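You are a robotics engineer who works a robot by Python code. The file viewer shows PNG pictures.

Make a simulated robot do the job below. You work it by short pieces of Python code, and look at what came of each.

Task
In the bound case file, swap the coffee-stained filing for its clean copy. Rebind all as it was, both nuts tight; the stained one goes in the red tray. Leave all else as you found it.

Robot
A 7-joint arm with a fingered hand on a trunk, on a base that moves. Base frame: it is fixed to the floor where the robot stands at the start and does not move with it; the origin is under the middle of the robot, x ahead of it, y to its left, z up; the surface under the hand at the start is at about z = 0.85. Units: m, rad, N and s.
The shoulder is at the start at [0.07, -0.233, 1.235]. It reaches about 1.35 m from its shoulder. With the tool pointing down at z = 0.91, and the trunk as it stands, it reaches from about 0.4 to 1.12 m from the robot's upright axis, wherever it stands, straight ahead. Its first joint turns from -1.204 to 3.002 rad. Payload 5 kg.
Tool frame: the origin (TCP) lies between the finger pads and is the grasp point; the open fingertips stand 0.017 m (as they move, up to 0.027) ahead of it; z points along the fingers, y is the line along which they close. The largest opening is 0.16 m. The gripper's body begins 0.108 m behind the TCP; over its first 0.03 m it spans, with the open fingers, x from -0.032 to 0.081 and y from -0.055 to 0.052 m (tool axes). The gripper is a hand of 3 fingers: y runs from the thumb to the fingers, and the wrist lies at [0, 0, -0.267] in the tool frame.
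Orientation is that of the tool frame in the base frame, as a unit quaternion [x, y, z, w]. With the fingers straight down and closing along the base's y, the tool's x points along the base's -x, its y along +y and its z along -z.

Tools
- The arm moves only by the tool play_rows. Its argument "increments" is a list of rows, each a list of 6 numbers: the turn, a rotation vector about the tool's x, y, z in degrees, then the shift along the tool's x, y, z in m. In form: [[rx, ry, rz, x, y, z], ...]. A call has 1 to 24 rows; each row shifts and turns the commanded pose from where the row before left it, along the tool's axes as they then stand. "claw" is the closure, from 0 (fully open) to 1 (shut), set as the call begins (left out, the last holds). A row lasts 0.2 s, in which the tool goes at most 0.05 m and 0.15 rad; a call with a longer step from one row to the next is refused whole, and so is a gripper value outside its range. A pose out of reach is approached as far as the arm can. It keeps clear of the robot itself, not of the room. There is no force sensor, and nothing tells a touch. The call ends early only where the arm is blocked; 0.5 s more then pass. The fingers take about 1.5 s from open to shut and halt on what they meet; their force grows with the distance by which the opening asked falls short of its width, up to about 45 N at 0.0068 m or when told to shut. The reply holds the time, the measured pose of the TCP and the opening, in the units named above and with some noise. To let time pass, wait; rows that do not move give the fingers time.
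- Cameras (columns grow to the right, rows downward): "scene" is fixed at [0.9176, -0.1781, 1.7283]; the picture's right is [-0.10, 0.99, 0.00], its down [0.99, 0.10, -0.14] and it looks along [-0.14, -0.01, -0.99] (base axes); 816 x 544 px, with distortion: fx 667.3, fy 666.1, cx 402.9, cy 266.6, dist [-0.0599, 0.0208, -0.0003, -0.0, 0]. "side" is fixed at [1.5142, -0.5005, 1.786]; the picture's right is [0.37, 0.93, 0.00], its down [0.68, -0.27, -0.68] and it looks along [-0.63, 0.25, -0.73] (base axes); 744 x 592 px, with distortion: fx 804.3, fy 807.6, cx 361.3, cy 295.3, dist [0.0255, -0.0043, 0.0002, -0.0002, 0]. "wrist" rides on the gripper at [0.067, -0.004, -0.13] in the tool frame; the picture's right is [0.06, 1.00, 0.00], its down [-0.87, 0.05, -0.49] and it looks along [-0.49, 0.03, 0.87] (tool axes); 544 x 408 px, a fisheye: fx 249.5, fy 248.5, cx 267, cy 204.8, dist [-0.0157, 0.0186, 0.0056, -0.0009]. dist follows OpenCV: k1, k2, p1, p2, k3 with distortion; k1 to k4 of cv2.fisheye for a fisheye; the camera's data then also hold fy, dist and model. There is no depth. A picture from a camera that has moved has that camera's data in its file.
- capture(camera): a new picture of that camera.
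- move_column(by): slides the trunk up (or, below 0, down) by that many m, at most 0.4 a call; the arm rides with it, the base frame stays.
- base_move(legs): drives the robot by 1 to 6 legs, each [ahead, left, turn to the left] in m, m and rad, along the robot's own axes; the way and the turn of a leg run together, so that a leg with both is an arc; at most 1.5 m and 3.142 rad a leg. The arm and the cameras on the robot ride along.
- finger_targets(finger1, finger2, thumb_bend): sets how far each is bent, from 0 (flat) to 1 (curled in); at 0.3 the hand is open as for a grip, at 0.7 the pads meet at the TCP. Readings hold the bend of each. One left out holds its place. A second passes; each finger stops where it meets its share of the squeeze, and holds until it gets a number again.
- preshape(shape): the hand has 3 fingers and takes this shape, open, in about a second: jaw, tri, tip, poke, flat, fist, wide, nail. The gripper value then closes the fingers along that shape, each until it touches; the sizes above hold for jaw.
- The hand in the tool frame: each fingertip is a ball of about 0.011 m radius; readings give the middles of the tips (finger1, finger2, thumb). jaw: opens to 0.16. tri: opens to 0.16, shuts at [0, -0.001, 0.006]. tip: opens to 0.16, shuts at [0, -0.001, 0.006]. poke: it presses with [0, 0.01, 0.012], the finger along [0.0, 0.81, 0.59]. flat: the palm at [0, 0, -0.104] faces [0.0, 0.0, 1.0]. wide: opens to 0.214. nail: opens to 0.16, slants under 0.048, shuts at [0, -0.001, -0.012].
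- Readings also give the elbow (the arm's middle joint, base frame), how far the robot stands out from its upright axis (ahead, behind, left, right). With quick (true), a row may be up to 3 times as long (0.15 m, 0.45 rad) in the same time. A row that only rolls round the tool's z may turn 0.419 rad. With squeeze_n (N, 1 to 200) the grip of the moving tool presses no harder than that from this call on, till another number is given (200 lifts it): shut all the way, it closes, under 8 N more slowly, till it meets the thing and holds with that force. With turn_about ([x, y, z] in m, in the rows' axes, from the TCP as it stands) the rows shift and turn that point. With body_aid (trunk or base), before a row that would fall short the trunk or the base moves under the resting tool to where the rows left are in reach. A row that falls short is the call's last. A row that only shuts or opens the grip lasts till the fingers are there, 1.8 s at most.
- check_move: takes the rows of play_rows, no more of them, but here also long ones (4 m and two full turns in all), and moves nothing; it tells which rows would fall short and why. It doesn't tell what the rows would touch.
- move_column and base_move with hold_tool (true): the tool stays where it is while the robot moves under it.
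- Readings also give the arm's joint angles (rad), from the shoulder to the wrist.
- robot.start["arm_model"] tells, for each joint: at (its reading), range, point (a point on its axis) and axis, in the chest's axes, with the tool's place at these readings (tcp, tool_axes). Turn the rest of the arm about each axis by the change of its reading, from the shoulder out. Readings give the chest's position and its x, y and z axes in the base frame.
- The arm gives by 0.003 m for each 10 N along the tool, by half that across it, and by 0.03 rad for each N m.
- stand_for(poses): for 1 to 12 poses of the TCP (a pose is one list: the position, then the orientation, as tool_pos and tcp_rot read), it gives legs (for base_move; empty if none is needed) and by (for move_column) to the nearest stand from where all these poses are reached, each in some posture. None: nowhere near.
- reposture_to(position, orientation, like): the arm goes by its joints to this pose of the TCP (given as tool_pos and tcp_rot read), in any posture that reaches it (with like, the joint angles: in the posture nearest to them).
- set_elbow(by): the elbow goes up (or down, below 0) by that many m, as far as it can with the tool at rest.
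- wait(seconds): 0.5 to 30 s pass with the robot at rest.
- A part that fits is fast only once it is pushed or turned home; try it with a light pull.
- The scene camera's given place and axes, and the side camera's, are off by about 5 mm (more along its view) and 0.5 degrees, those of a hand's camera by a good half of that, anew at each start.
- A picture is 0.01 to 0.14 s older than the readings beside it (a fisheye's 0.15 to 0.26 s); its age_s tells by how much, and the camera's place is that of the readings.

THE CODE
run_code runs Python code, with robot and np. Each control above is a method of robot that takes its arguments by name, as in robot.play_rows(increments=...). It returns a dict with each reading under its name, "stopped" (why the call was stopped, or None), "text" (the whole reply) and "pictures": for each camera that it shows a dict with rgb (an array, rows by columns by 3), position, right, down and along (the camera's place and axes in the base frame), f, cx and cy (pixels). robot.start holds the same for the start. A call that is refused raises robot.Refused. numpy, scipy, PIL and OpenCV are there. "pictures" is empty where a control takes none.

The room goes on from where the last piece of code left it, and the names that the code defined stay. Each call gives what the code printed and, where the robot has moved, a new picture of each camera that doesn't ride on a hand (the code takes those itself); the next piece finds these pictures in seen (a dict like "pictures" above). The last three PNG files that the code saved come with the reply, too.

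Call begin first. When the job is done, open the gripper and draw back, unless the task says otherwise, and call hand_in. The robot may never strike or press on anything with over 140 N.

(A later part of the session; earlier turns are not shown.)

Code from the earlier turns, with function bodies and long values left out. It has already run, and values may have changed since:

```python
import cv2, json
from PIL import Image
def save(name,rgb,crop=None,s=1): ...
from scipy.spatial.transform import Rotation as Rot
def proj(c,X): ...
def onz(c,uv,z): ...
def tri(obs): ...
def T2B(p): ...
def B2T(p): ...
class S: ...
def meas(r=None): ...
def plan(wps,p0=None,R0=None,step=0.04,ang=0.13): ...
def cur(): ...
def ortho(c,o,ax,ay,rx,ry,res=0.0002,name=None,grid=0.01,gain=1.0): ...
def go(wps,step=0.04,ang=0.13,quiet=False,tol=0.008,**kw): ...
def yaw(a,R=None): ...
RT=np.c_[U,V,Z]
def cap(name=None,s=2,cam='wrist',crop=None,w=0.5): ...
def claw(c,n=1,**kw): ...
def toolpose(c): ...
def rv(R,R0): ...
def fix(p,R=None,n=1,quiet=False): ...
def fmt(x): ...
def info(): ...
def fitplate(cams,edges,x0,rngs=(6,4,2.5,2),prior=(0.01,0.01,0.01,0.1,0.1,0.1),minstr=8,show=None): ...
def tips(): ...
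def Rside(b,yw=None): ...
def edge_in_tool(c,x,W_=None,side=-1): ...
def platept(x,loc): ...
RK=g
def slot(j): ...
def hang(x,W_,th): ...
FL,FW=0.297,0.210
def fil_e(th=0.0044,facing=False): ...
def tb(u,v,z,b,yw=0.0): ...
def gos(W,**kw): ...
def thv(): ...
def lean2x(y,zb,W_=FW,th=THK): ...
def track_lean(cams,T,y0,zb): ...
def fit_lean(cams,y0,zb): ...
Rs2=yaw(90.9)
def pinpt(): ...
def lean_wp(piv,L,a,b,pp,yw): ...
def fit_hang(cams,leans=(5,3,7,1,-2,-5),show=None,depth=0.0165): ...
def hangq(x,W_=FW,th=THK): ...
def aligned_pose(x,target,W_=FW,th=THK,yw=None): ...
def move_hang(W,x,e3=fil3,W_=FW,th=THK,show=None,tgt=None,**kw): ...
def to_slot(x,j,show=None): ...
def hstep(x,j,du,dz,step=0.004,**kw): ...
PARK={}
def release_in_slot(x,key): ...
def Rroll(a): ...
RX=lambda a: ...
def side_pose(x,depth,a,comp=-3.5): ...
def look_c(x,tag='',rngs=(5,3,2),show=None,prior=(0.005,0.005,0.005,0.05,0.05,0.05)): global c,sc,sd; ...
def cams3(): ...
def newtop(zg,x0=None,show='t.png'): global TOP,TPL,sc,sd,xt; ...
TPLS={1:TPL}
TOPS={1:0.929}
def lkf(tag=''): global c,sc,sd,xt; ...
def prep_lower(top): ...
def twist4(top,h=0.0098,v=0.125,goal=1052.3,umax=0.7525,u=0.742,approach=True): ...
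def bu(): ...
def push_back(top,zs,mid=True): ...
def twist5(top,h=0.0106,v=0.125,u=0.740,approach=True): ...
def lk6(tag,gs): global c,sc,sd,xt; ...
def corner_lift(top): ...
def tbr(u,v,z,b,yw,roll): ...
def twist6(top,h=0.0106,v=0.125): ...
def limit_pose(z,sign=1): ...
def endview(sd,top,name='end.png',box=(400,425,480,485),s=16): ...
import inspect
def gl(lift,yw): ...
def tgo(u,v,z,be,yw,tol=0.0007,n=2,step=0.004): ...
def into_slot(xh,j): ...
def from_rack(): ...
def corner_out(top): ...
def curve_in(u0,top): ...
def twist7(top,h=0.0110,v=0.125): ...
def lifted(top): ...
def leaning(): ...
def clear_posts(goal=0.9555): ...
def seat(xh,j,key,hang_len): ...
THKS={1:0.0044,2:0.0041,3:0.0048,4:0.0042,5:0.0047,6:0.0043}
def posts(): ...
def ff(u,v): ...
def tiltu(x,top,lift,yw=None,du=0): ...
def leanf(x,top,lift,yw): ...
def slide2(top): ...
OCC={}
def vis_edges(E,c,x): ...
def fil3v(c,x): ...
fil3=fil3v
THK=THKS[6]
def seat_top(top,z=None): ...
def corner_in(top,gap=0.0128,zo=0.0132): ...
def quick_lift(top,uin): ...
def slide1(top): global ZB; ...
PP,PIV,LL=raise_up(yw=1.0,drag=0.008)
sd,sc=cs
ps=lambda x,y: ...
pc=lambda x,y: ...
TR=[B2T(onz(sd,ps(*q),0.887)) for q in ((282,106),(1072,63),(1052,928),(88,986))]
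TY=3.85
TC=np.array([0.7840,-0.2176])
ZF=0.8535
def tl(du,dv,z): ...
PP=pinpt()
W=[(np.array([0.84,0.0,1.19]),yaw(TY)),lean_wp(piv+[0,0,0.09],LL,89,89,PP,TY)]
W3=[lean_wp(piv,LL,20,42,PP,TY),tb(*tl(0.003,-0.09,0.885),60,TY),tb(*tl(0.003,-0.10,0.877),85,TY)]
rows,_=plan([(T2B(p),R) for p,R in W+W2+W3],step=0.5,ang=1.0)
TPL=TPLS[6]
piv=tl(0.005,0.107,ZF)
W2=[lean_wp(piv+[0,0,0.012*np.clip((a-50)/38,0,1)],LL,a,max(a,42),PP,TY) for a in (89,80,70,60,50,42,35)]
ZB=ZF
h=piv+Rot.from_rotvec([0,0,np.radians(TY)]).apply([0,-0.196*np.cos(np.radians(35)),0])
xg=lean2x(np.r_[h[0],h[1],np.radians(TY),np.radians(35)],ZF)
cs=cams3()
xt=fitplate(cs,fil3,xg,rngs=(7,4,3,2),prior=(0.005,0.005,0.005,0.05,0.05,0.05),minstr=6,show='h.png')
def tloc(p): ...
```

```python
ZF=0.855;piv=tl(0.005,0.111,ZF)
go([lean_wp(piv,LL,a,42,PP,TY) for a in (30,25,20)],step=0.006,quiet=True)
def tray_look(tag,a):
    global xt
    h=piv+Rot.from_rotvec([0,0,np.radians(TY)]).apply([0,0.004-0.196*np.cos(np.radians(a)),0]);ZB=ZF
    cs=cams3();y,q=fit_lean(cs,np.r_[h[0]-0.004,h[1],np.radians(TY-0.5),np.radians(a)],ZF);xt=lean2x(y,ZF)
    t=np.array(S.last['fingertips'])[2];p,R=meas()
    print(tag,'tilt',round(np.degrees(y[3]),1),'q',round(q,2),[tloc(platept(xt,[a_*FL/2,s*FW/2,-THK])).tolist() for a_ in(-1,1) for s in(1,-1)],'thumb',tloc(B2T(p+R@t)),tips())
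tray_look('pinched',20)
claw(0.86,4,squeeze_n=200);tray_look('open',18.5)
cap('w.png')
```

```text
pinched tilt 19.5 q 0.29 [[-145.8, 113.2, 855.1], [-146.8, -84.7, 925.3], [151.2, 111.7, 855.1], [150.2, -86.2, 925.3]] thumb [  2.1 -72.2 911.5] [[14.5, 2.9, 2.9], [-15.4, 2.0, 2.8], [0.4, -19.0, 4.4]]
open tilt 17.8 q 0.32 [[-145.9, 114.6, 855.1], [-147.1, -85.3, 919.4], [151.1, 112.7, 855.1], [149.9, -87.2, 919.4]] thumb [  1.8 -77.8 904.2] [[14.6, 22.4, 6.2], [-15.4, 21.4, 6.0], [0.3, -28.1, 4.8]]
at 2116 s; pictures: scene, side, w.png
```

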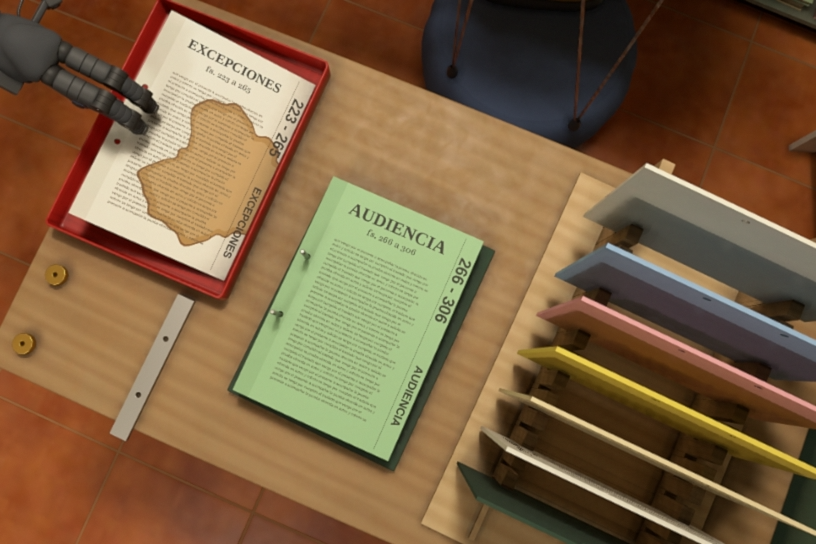

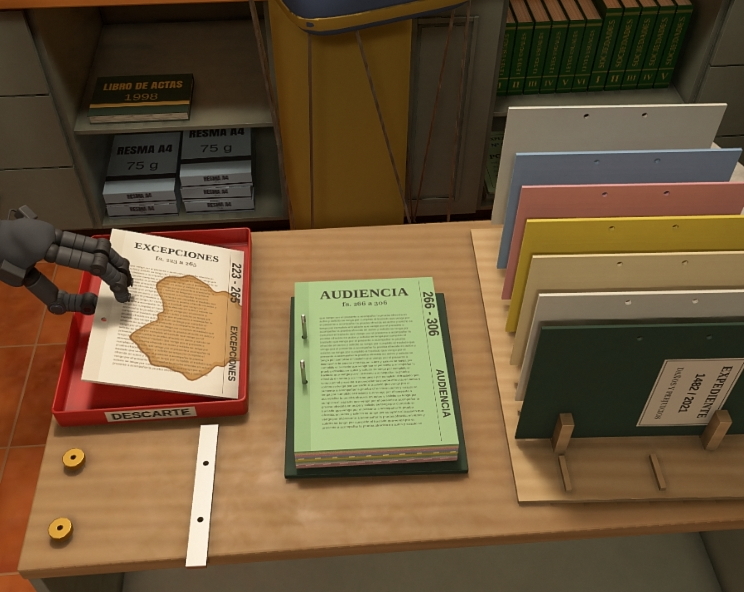

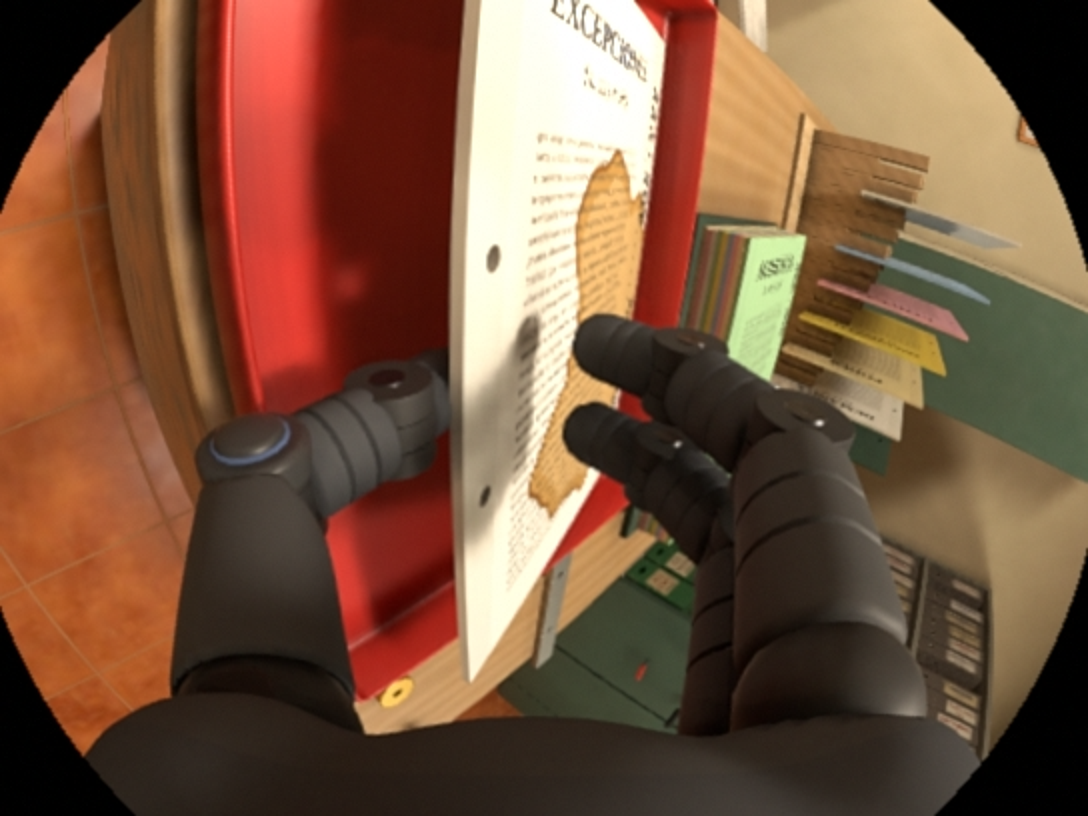

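```python
S.last=robot.finger_targets(finger1=0.33,finger2=0.33);tray_look('fingers open',17.5)
def tb2(pt,be,yw):
    t=np.array(S.last['fingertips'])[2]*[0,1,1];R=Rside(be,yw);return np.array(pt)-B2T(R@t),R
print({k:v for k,v in S.last.items() if 'bend' in k})
```

```text
fingers open tilt 17.9 q 0.36 [[-145.8, 114.7, 855.1], [-147.1, -85.1, 919.5], [151.2, 112.8, 855.1], [149.9, -87.1, 919.5]] thumb [  2.  -77.2 905.9] [[15.4, 83.3, 5.8], [-14.9, 84.2, 6.5], [0.0, -26.5, 3.9]]
{'bend': [0.33, 0.33, 0.62]}
at 2117 s; pictures: scene, side
```

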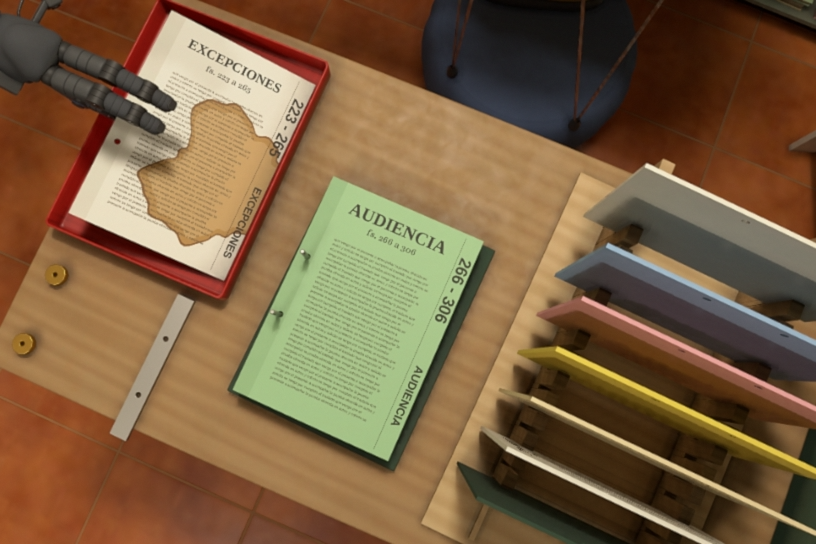

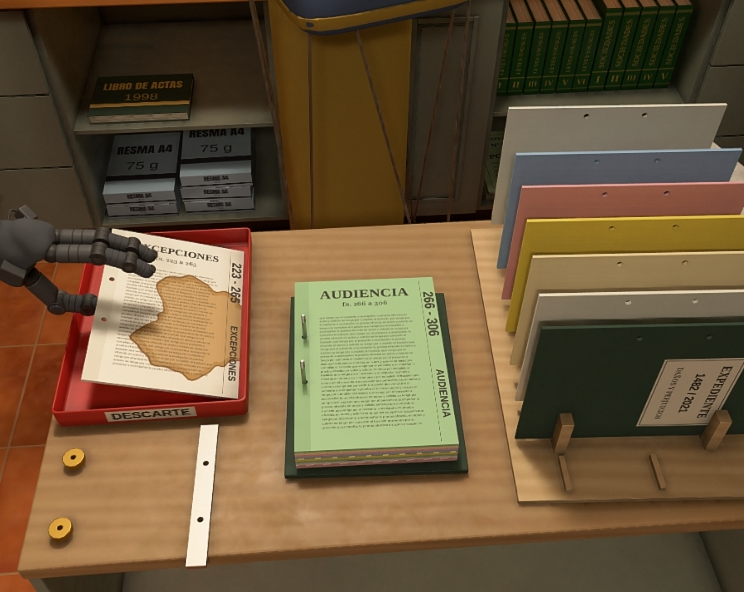

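```python
S.last=robot.finger_targets(finger1=0.22,finger2=0.22)
pb=B2T(S.p+S.R@(np.array(S.last['fingertips'])[2]*[0,1,1]));print(tloc(pb))
go([tb2(tl(0.004,-0.081,0.898),50,TY),tb2(tl(0.004,-0.086,0.890),58,TY)],step=0.006,ang=0.06,quiet=True);tray_look('1',13.3)
go([tb2(tl(0.004,-0.0905,0.881),75,TY)],step=0.006,ang=0.06,quiet=True);tray_look('2',11)
cap('w.png')
```

```text
[  5.  -80.3 904.8]
1 tilt 13.4 q 0.45 [[-145.9, 118.2, 855.1], [-148.1, -86.1, 903.8], [151.1, 115.0, 855.1], [148.9, -89.3, 903.8]] thumb [  0.5 -82.5 889.2] [[14.3, 101.1, 2.1], [-15.1, 99.7, 1.9], [0.3, -27.4, 5.1]]
2 tilt 10.7 q 0.48 [[-146.0, 121.6, 855.1], [-148.5, -84.7, 894.0], [151.0, 118.1, 855.1], [148.5, -88.3, 894.0]] thumb [  1.5 -88.  881.2] [[14.3, 101.1, 2.1], [-15.1, 99.7, 1.9], [0.3, -27.4, 5.1]]
at 2123 s; pictures: scene, side, w.png
```

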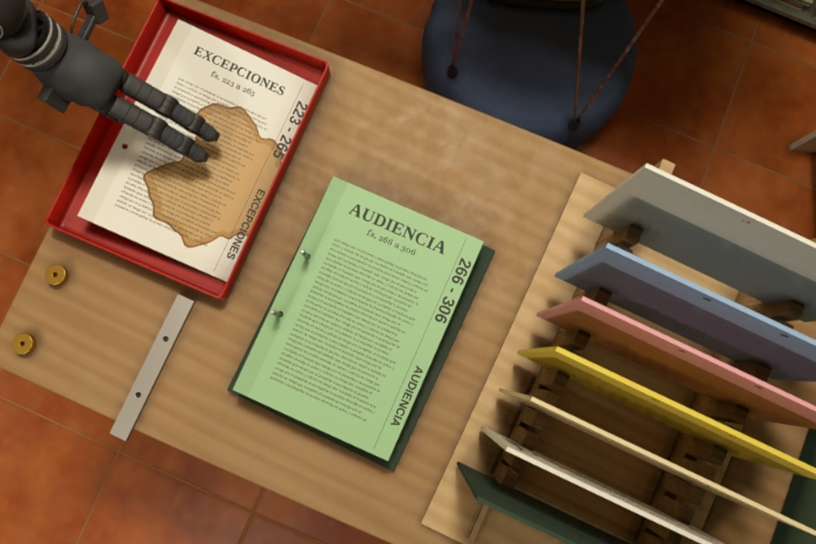

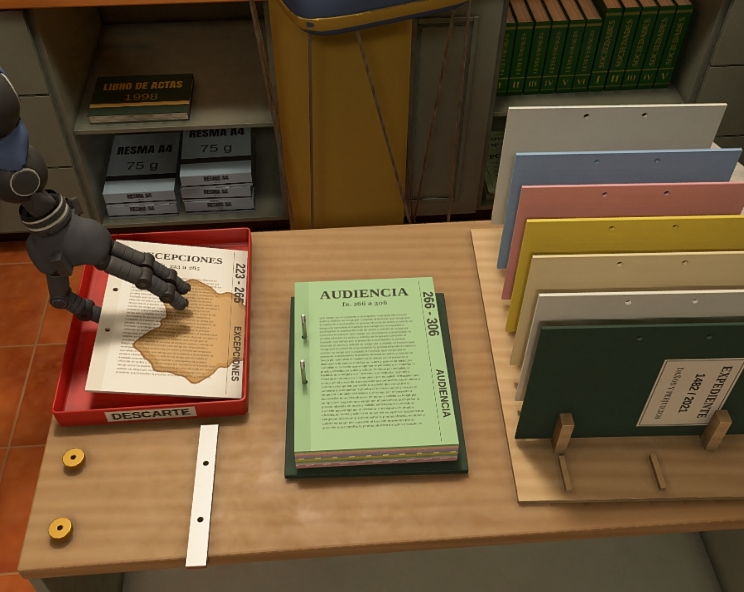

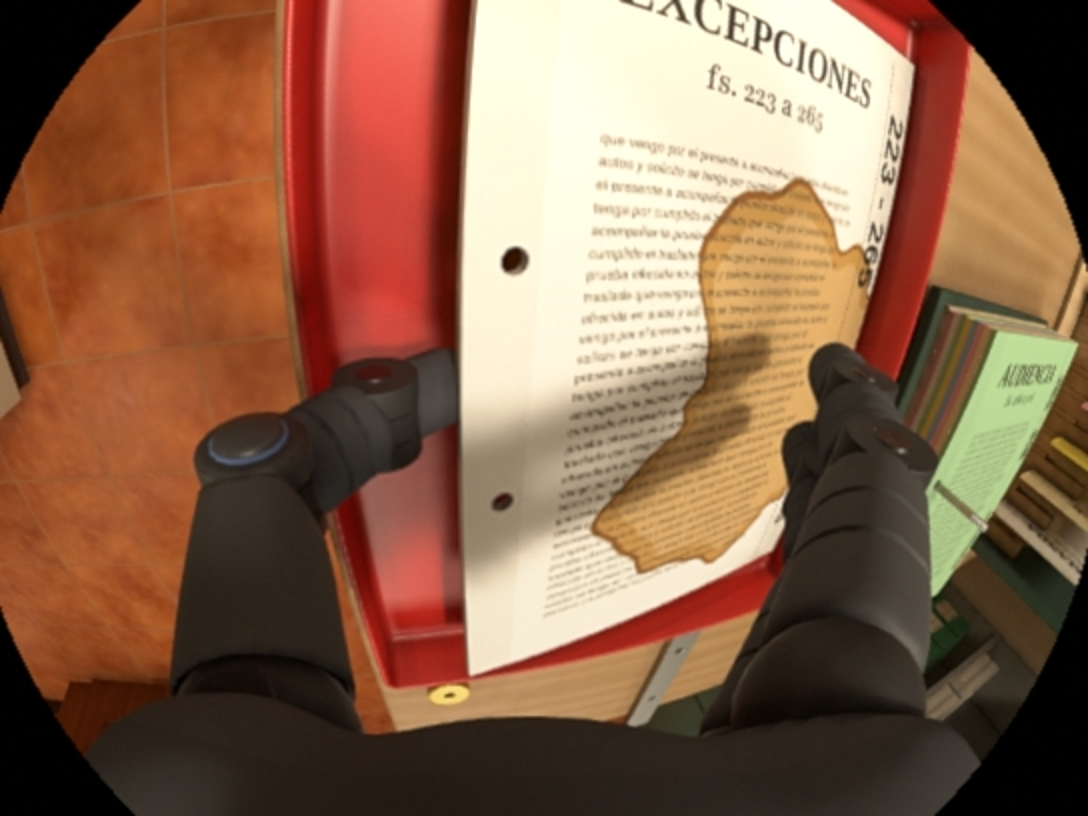

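```python
go([tb2(tl(0.004,-0.097,0.874),84,TY)],step=0.004,ang=0.06,quiet=True);tray_look('3',7.5)
go([tb2(tl(0.004,-0.1035,0.8745),85,TY)],step=0.002,quiet=True);tray_look('4',3)
cap('w.png')
```

```text
3 tilt 5.5 q 1.42 [[-145.1, 119.1, 855.1], [-145.6, -90.0, 875.1], [151.9, 118.4, 855.1], [151.4, -90.6, 875.1]] thumb [  2.1 -95.7 875.8] [[14.3, 101.1, 2.1], [-15.1, 99.7, 1.9], [0.0, -27.2, 3.6]]
4 tilt -0.0 q 1.23 [[-147.0, 118.4, 855.1], [-146.0, -91.6, 855.0], [150.0, 119.9, 855.1], [151.0, -90.1, 855.0]] thumb [  1.5 -99.2 875.4] [[14.3, 101.1, 2.1], [-15.1, 99.7, 1.9], [-0.4, -25.4, 3.2]]
at 2127 s; pictures: scene, side, w.png
```

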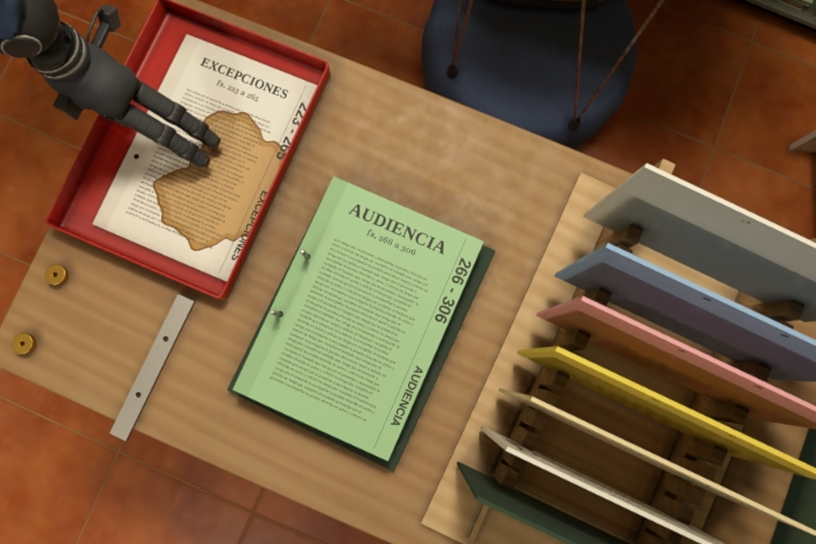

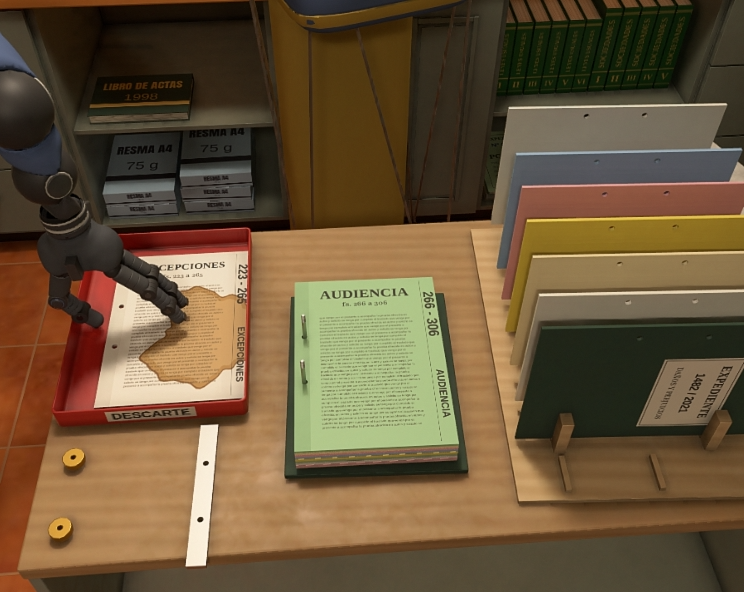

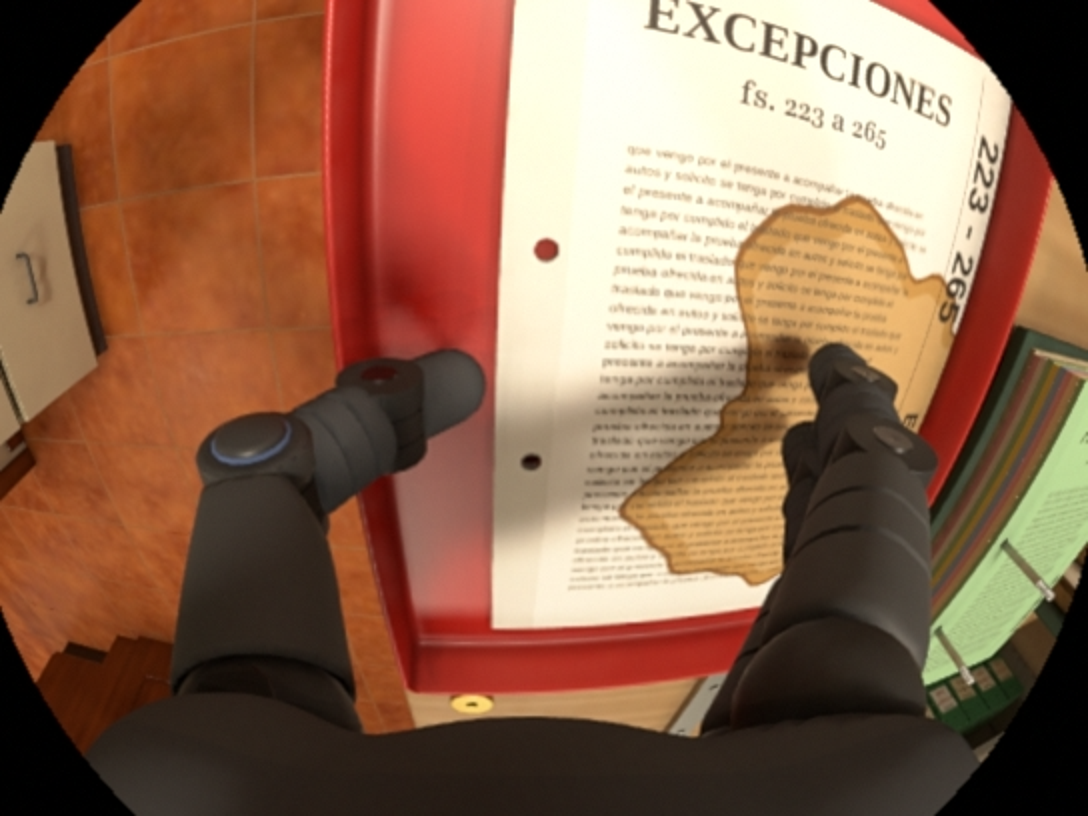

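```python
go([(cur()+[0,0.003,0.04],None)],step=0.008,quiet=True)
gos([(np.array([0.80,-0.15,1.05]),yaw(3))],step=0.03,quiet=True)
claw(0.86,6,squeeze_n=200);print(tips())
sd=cap(cam='side');sc=cap(cam='scene',w=0)
print([len(P_) for P_,t_ in TPLS[6]],fmt(PARK['clean']['x']))
x=fitplate([sd,sc],fil3,PARK['clean']['x'],rngs=(3,2),prior=(0.002,0.002,0.002,0.02,0.02,0.02),minstr=6,show='h.png');hang(x,FW,THK);hang(PARK['clean']['x'],FW,THK);print(info())
print(rv(PARK[5]['R'],Rs2),rv(PARK[4]['R'],Rs2),rv(PARK[3]['R'],Rs2),rv(PARK[2]['R'],Rs2))
for k in (1,2,3,4,5): print(k,np.round((PARK[k]['p']-platept(PARK[k]['x'],[0,-FW/2,-THKS[k]/2]))*1000,1),np.round(platept(PARK[k]['x'],[0,-FW/2,-THKS[k]/2])*1000,1))
```

```text
[[15.7, 39.3, 5.9], [-15.2, 42.0, 6.9], [-0.3, -24.6, 4.8]]
[5500, 5320] pos [ 657.3  431.3 1048.7] rot [-68.85 -69.77  69.83]
bottom [659.3 431.6 943.8] yaw 0.62 roll 0.1 lean 0.13
bottom [659.3 431.4 943.7] yaw 0.73 roll 0.03 lean 0.08
sd [0.11 0.08 0.17] [0.04 0.05 0.07] inl 130/137
[-0.1436  2.3839  1.2082] [ 0.6034  1.429  -0.2383] [0.8624 2.4567 0.9273] [ 0.2974  2.9458 -0.9417]
1 [ -4.4   2.4 -16.6] [ 944.5  437.2 1087.8]
2 [ -7.5   1.9 -19.5] [ 896.2  434.3 1101.8]
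3 [  0.8  -0.6 -17. ] [ 840.4  435.7 1111.5]
4 [ -4.8   0.7 -15. ] [ 788.6  435.2 1122.7]
5 [ -2.7  -0.5 -14.1] [ 735.3  434.  1134.6]
at 2133 s; pictures: scene, side, h.png
```

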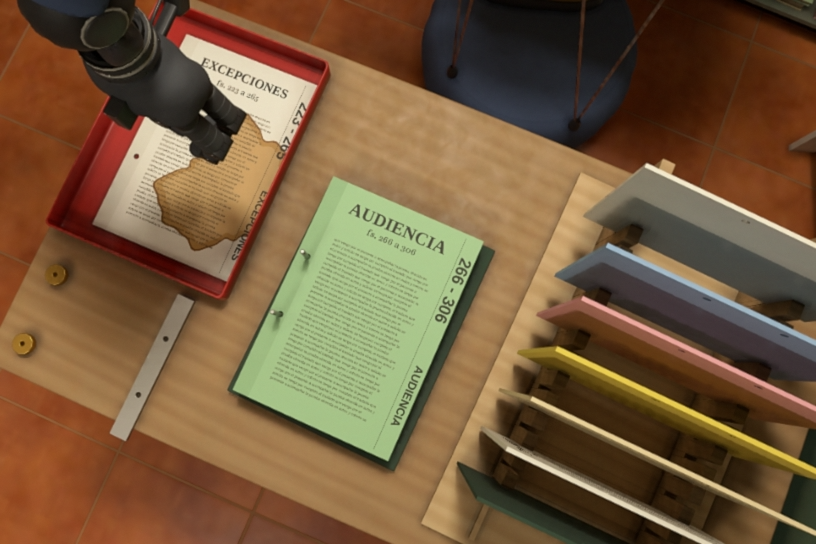

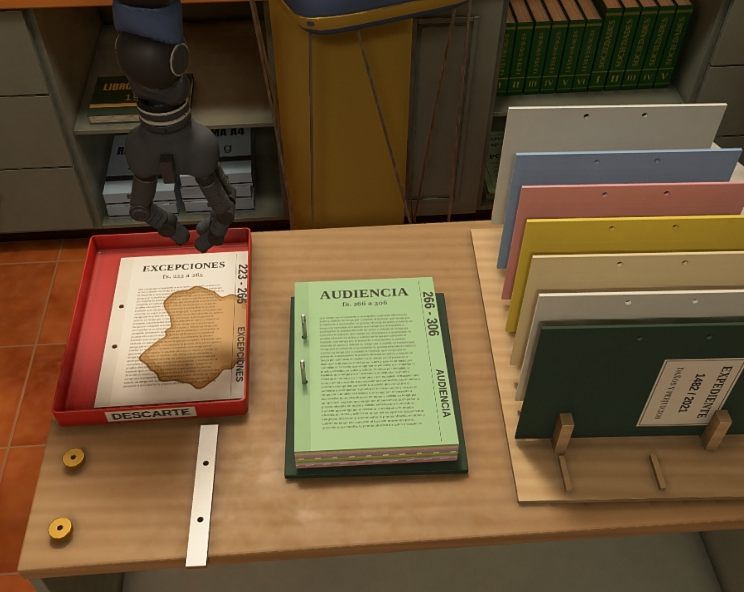

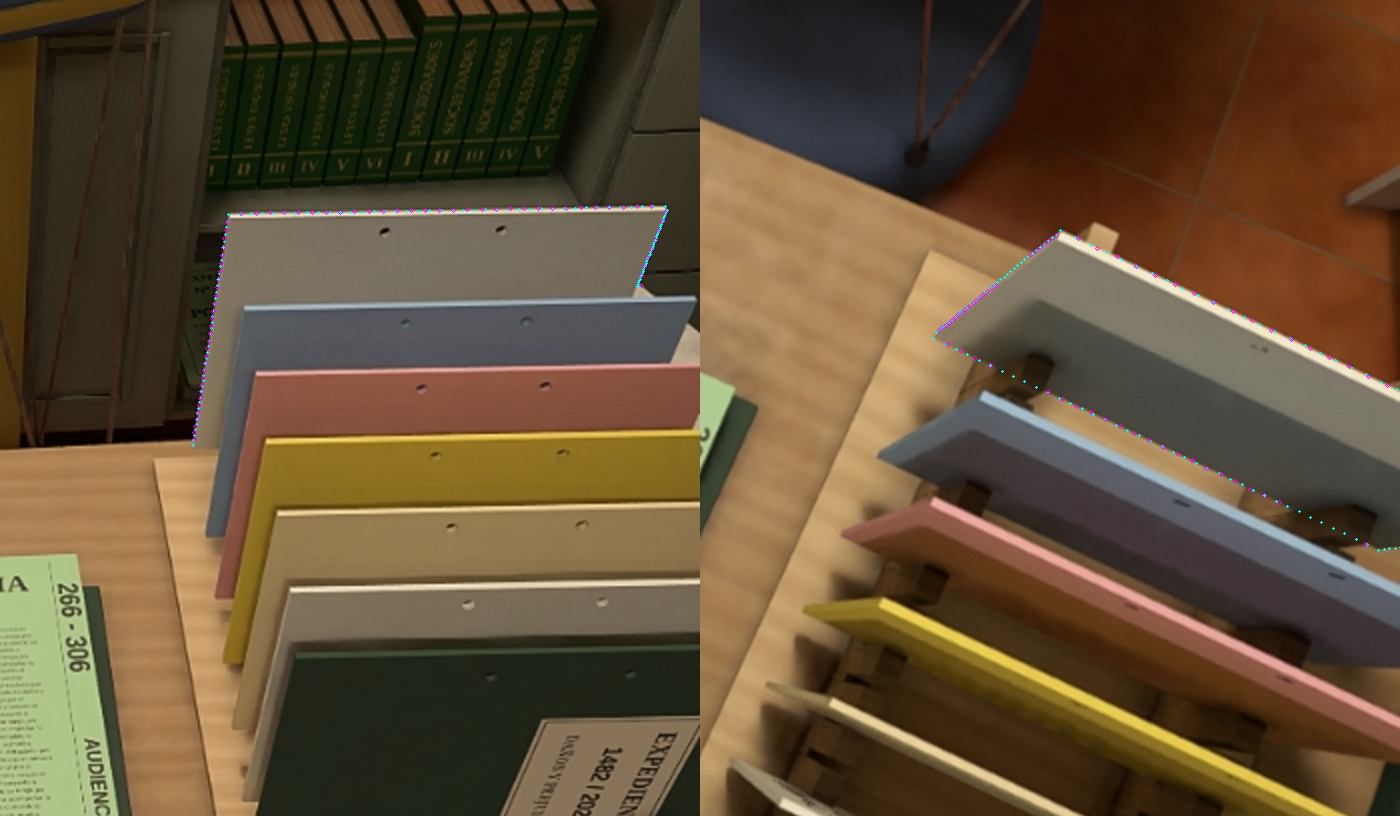

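```python
def rack_pose(x,th,depth=0.018,W_=FW):
    t=platept(x,[0,-W_/2,-th/2]);m,d,_=hangq(x,W_,th);lean=np.arctan2(t[0]-m[0],t[2]-m[2]);yw=-np.arctan2(d[0],d[1])
    R=RT@Rot.from_rotvec([0,0,yw-RK[2]]).as_matrix()@Rot.from_rotvec([0,np.radians(2.4)+lean,0]).as_matrix()@RT.T@Rs2
    return t+[-0.004-depth*np.sin(lean),0,-depth],R
def hover_rack(key):
    x=PARK[key]['x'];p,R=rack_pose(x,THK);zh=max(p[2]+0.075,1.19)
    W=[] if cur()[2]>1.15 else [(np.array([0.85,0.05,1.15]),yaw(30))]
    gos(W+[(np.r_[max(p[0],0.78),0.15,zh],Rs2),(np.r_[p[0],p[1],zh],R)],step=0.04,quiet=True)
    claw(0.86,2,squeeze_n=200)
    go([(p+[0,0,0.045],R)],step=0.015,quiet=True);fix(p+[0,0,0.040],R,n=2,quiet=True)
    c=cap();pm,Rm=toolpose(c);print(tips(),'tool vs aim',np.round((B2T(pm)-p)*1000,1))
    im=cv2.resize(c['rgb'],None,fx=2,fy=2,interpolation=cv2.INTER_CUBIC)
    for zz in (0,-THK):
        for t in np.linspace(-0.14,0.14,29):
            q=proj(c,T2B(platept(x,[t,-FW/2,zz])))*2+0.5;cv2.circle(im,(int(q[0]),int(q[1])),2,(255,0,0),-1)
    Image.fromarray(im).save('w.png');return p,R
THK=0.0043;PK,RKp=hover_rack('clean')
```

```text
[[15.2, 20.6, 6.0], [-14.9, 21.8, 5.9], [-0.1, -22.8, 5.4]] tool vs aim [-1.5  0.7 40.5]
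at 2143 s; pictures: scene, side, w.png
```

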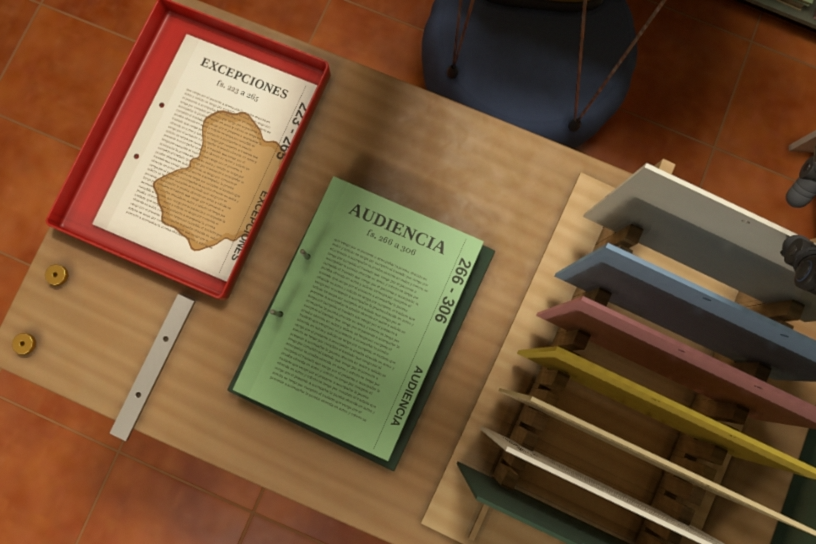

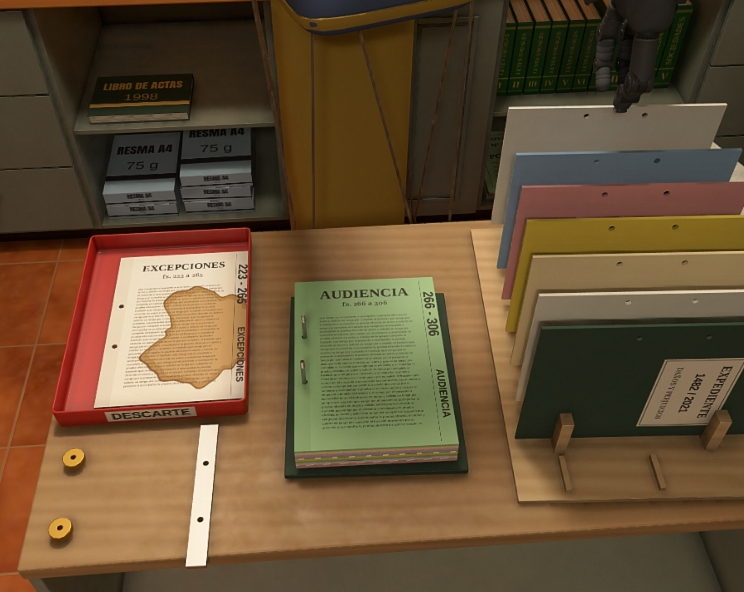

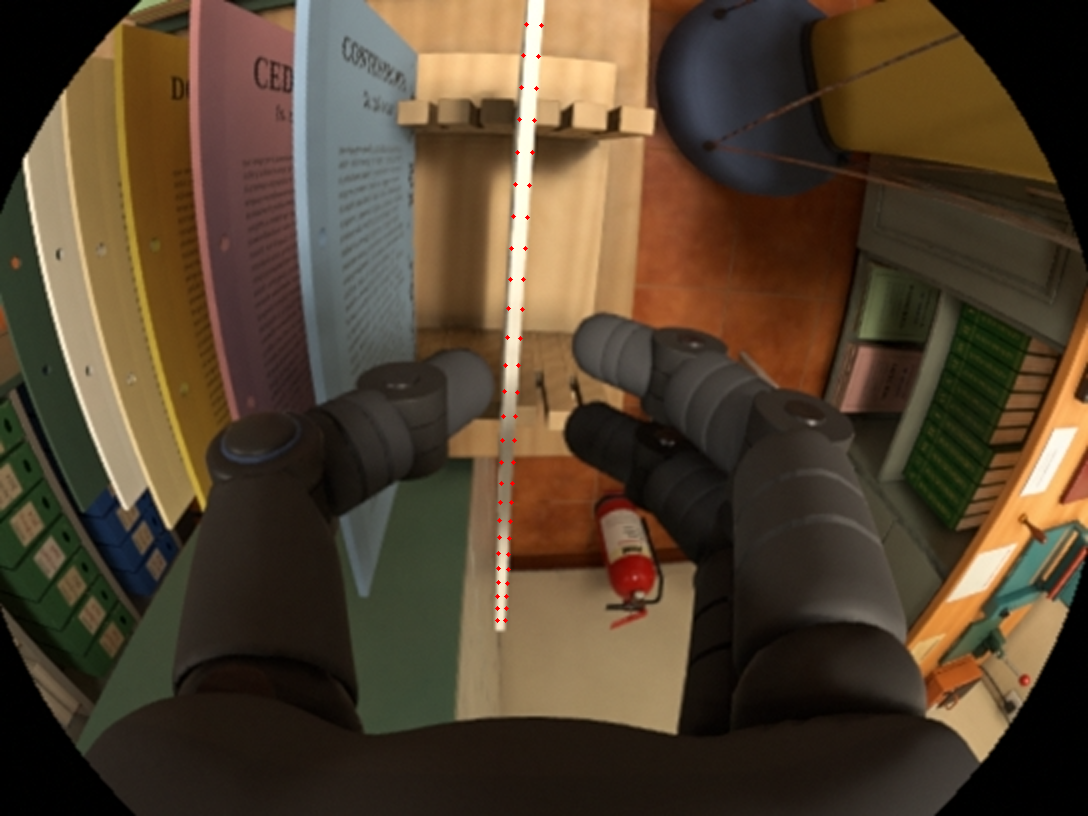

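```python
def pick_rack(key,j,p,R):
    x=PARK[key]['x'];pm=B2T(toolpose(cap())[0]);pm=(pm+B2T(meas()[0]))/2;e=pm-cur()
    go([(p-e*[0.7,0.7,0.7],R)],step=0.008,quiet=True)
    claw(1,4,squeeze_n=35);print(tips(),S.last['finger_gap']);OCC.pop(key,None)
    x=move_hang([(cur()+[0,0,0.012],None)],x,tgt=slot(j),step=0.003)
    m=hangq(x,FW,THK)[0]
    if m[2]-slot(j)[2]<-0.056 or S.last['finger_gap']<0.004: raise RuntimeError('not lifted')
    x=move_hang([(cur()+[0,0,0.085],None)],x,tgt=slot(j),step=0.008,show='h.png')
    return x
xh=pick_rack('clean',13,PK,RKp)
```

```text
[[14.9, 9.9, 4.9], [-14.7, 9.6, 5.7], [-0.2, -11.1, 4.0]] 0.0008
bottom [661.3 429.8 960.5] yaw 0.67 roll 0.28 lean 0.02
     sd [0.12 0.08 0.2 ] [0.04 0.06 0.08] inl 115/141 vs carried [ 2.  -1.6  4.8] vs slot [  1.9  -3.9 -41.8] gap 0.0008
Traceback (most recent call last):
  File "code216", line 10, in <module>
    xh=pick_rack('clean',13,PK,RKp)
  File "code216", line 7, in pick_rack
    if m[2]-slot(j)[2]<-0.056 or S.last['finger_gap']<0.004: raise RuntimeError('not lifted')
                                                             ^^^^^^^^^^^^^^^^^^^^^^^^^^^^^^^^
RuntimeError: not lifted
at 2149 s; pictures: scene, side
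```

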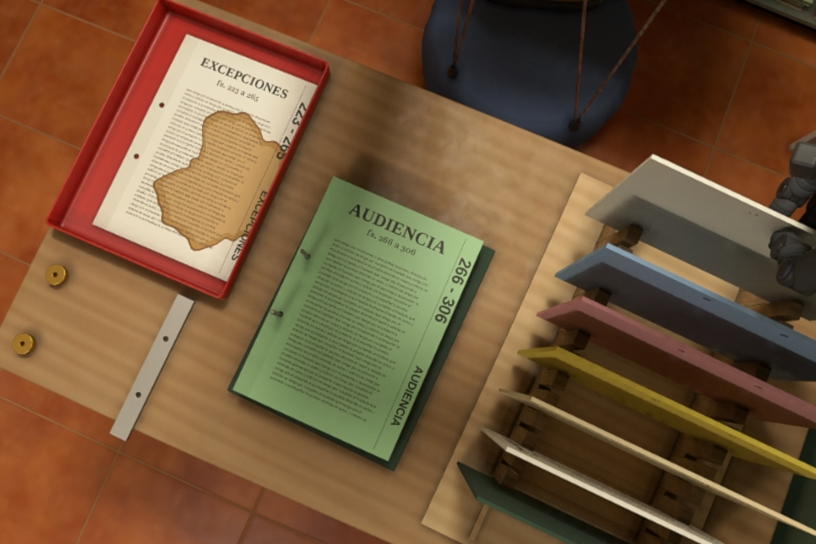

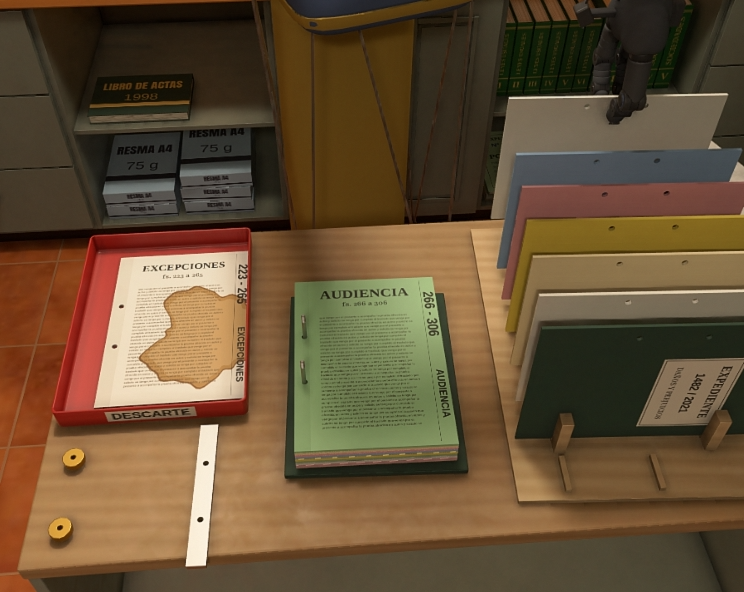

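```python
x=PARK['clean']['x']+[0,0,0.012,0,0,0]
xh=move_hang([(cur()+[0,0,0.075],None)],x,tgt=slot(13),step=0.008);print(tips())
p=cur()
xh=move_hang([(np.r_[p[0],0.11,p[2]],None),(np.array([0.88,0.11,1.19]),Rs2)],xh,step=0.025,show='h.png');print(tips())
xh=fit_hang(cams3(),show='h.png');print(cur()-hangq(xh,FW,THK)[2],cur()[2]-hangq(xh,FW,THK)[0][2])
```

```text
bottom [ 661.5  428.7 1033.5] yaw 0.6 roll 0.29 lean -0.25
     sd [0.17 0.09 0.24] [0.05 0.07 0.08] inl 104/133 vs carried [ 2.1 -2.6  2.9] vs slot [ 2.  -5.  31.2] gap 0.0009
[[14.9, 9.9, 4.9], [-14.7, 9.6, 5.7], [-0.2, -11.1, 4.0]]
bottom [892.3 111.1 999.3] yaw 1.13 roll -0.29 lean -4.35
     sd [0.17 0.08 0.17] [0.04 0.04 0.09] inl 123/154 vs carried [-1.   3.4 -2.5]  gap 0.0009
[[15.3, 9.6, 5.8], [-14.7, 9.6, 5.7], [0.4, -9.6, 4.0]]
lean start 5 sd [0.04 0.07 0.08] [0.03 0.03 0.04] inl 169/185
bottom [892.  111.9 998.9] yaw 0.71 roll 0.07 lean -4.43
[ 0.0043 -0.0015 -0.0182] 0.19113469145367867
at 2159 s; pictures: scene, side, h.png
```

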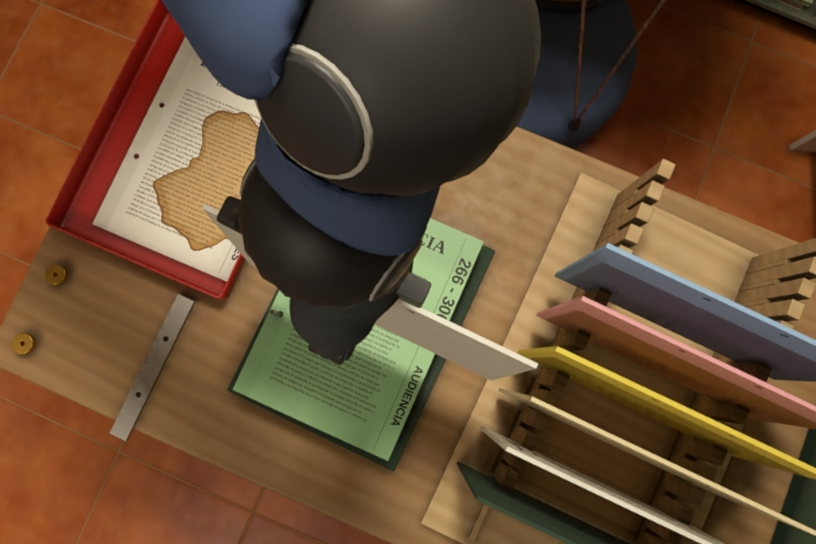

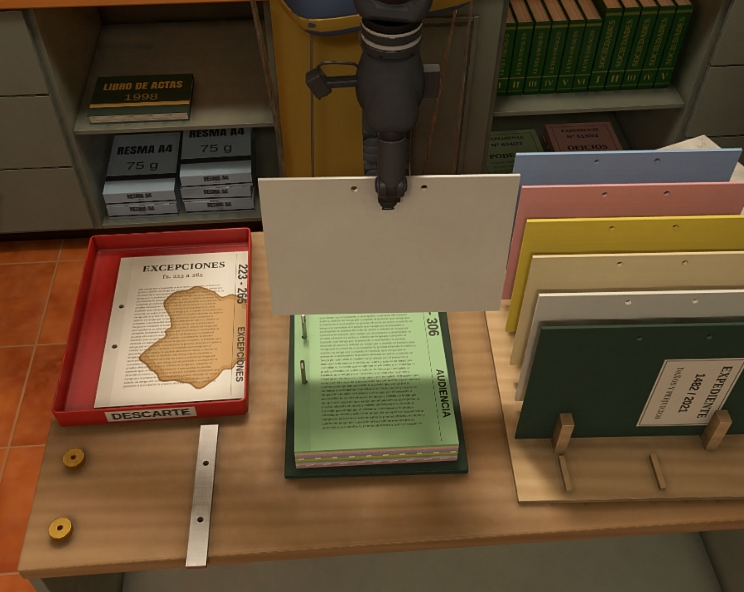

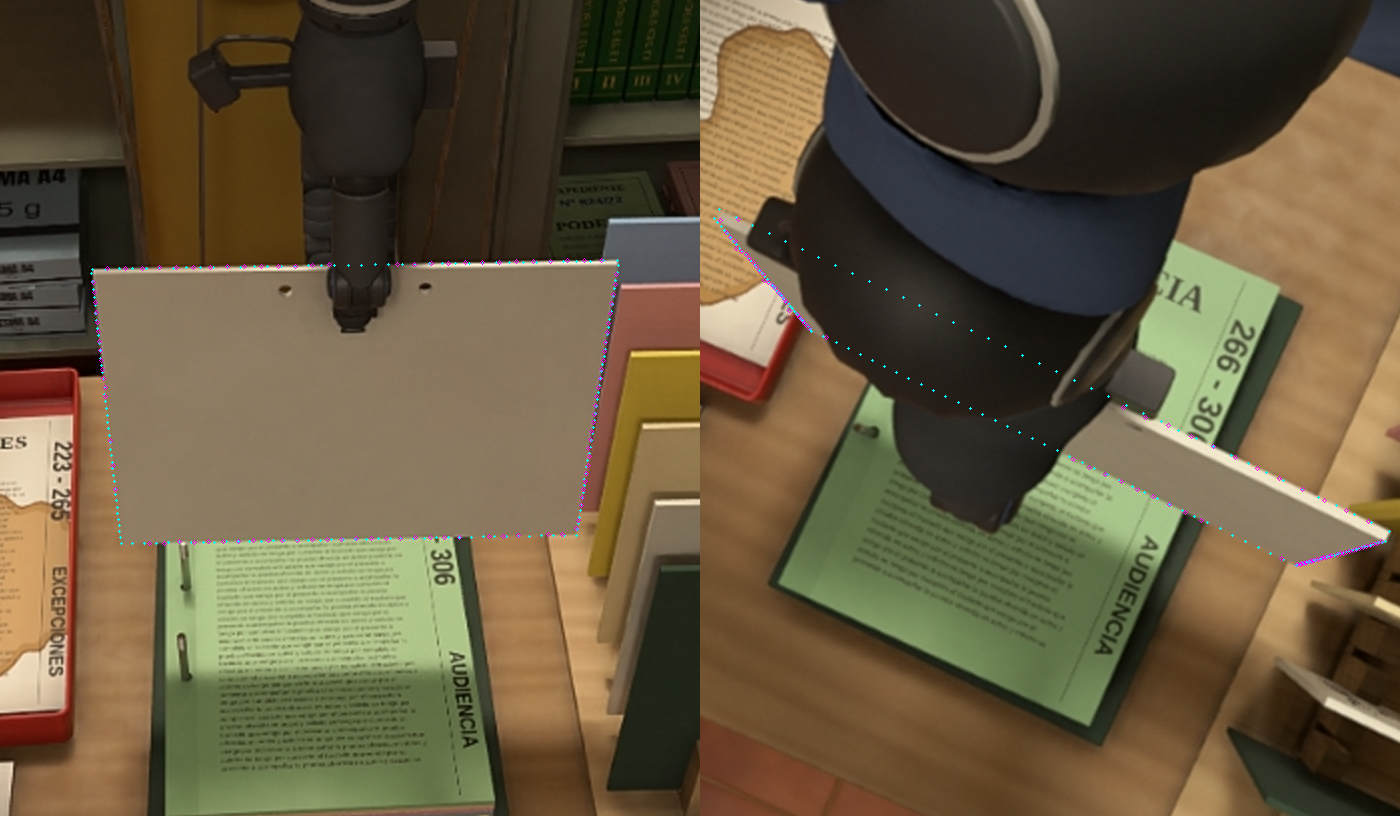

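```python
def arc_down(L,zb,pv=0.180):
    global PP,PIV,LL,ZB
    pu,pv0,yw=posts();ywd=np.degrees(yw);PP=pinpt();LL=L;ZB=zb
    PIV=np.array([pu-pv*np.sin(yw),pv0+pv,zb])
    gos([(np.array([0.89,0.11,1.19]),yaw(45)),(np.array([0.89,0.12,1.19]),yaw(ywd))],step=0.02,ang=0.12,quiet=True)
    W=[lean_wp(PIV+[0,0,0.014*np.clip((a-50)/38,0,1)],L,a,max(a,29),PP,ywd) for a in list(np.linspace(89,30,13))+[26]]
    gos(W,step=0.016,ang=0.08,quiet=True)
    return np.r_[pu,pv0+pv-0.196*np.cos(np.radians(26)),yw,np.radians(26)]
y0=arc_down(0.1867,TOPS[7])
cs=cams3();sd,sc=cs
xt=fitplate(cs,fil_e(),lean2x(y0,ZB),rngs=(7,4,3,2),prior=(0.005,0.005,0.005,0.05,0.05,0.05),minstr=6,show='h.png');print(fmt(xt),info(),tips())
print([np.round(platept(xt,[a*FL/2,s*FW/2,-THK])*1000,1).tolist() for a in(-1,1) for s in(1,-1)])
save('sc.png',sc['rgb'],(200,140,520,490),3)
```

```text
pos [893.7  89.3 952.2] rot [-25.89   0.01   0.51] sd [0.07 0.12 0.24] [0.1  0.09 0.03] inl 147/153 [[14.8, 9.7, 5.8], [-14.9, 9.0, 5.0], [-0.1, -11.3, 3.5]]
[[744.4, 180.6, 902.8], [746.2, -8.3, 994.5], [1041.3, 183.1, 902.2], [1043.2, -5.8, 993.9]]
at 2171 s; pictures: scene, side, h.png, sc.png
```

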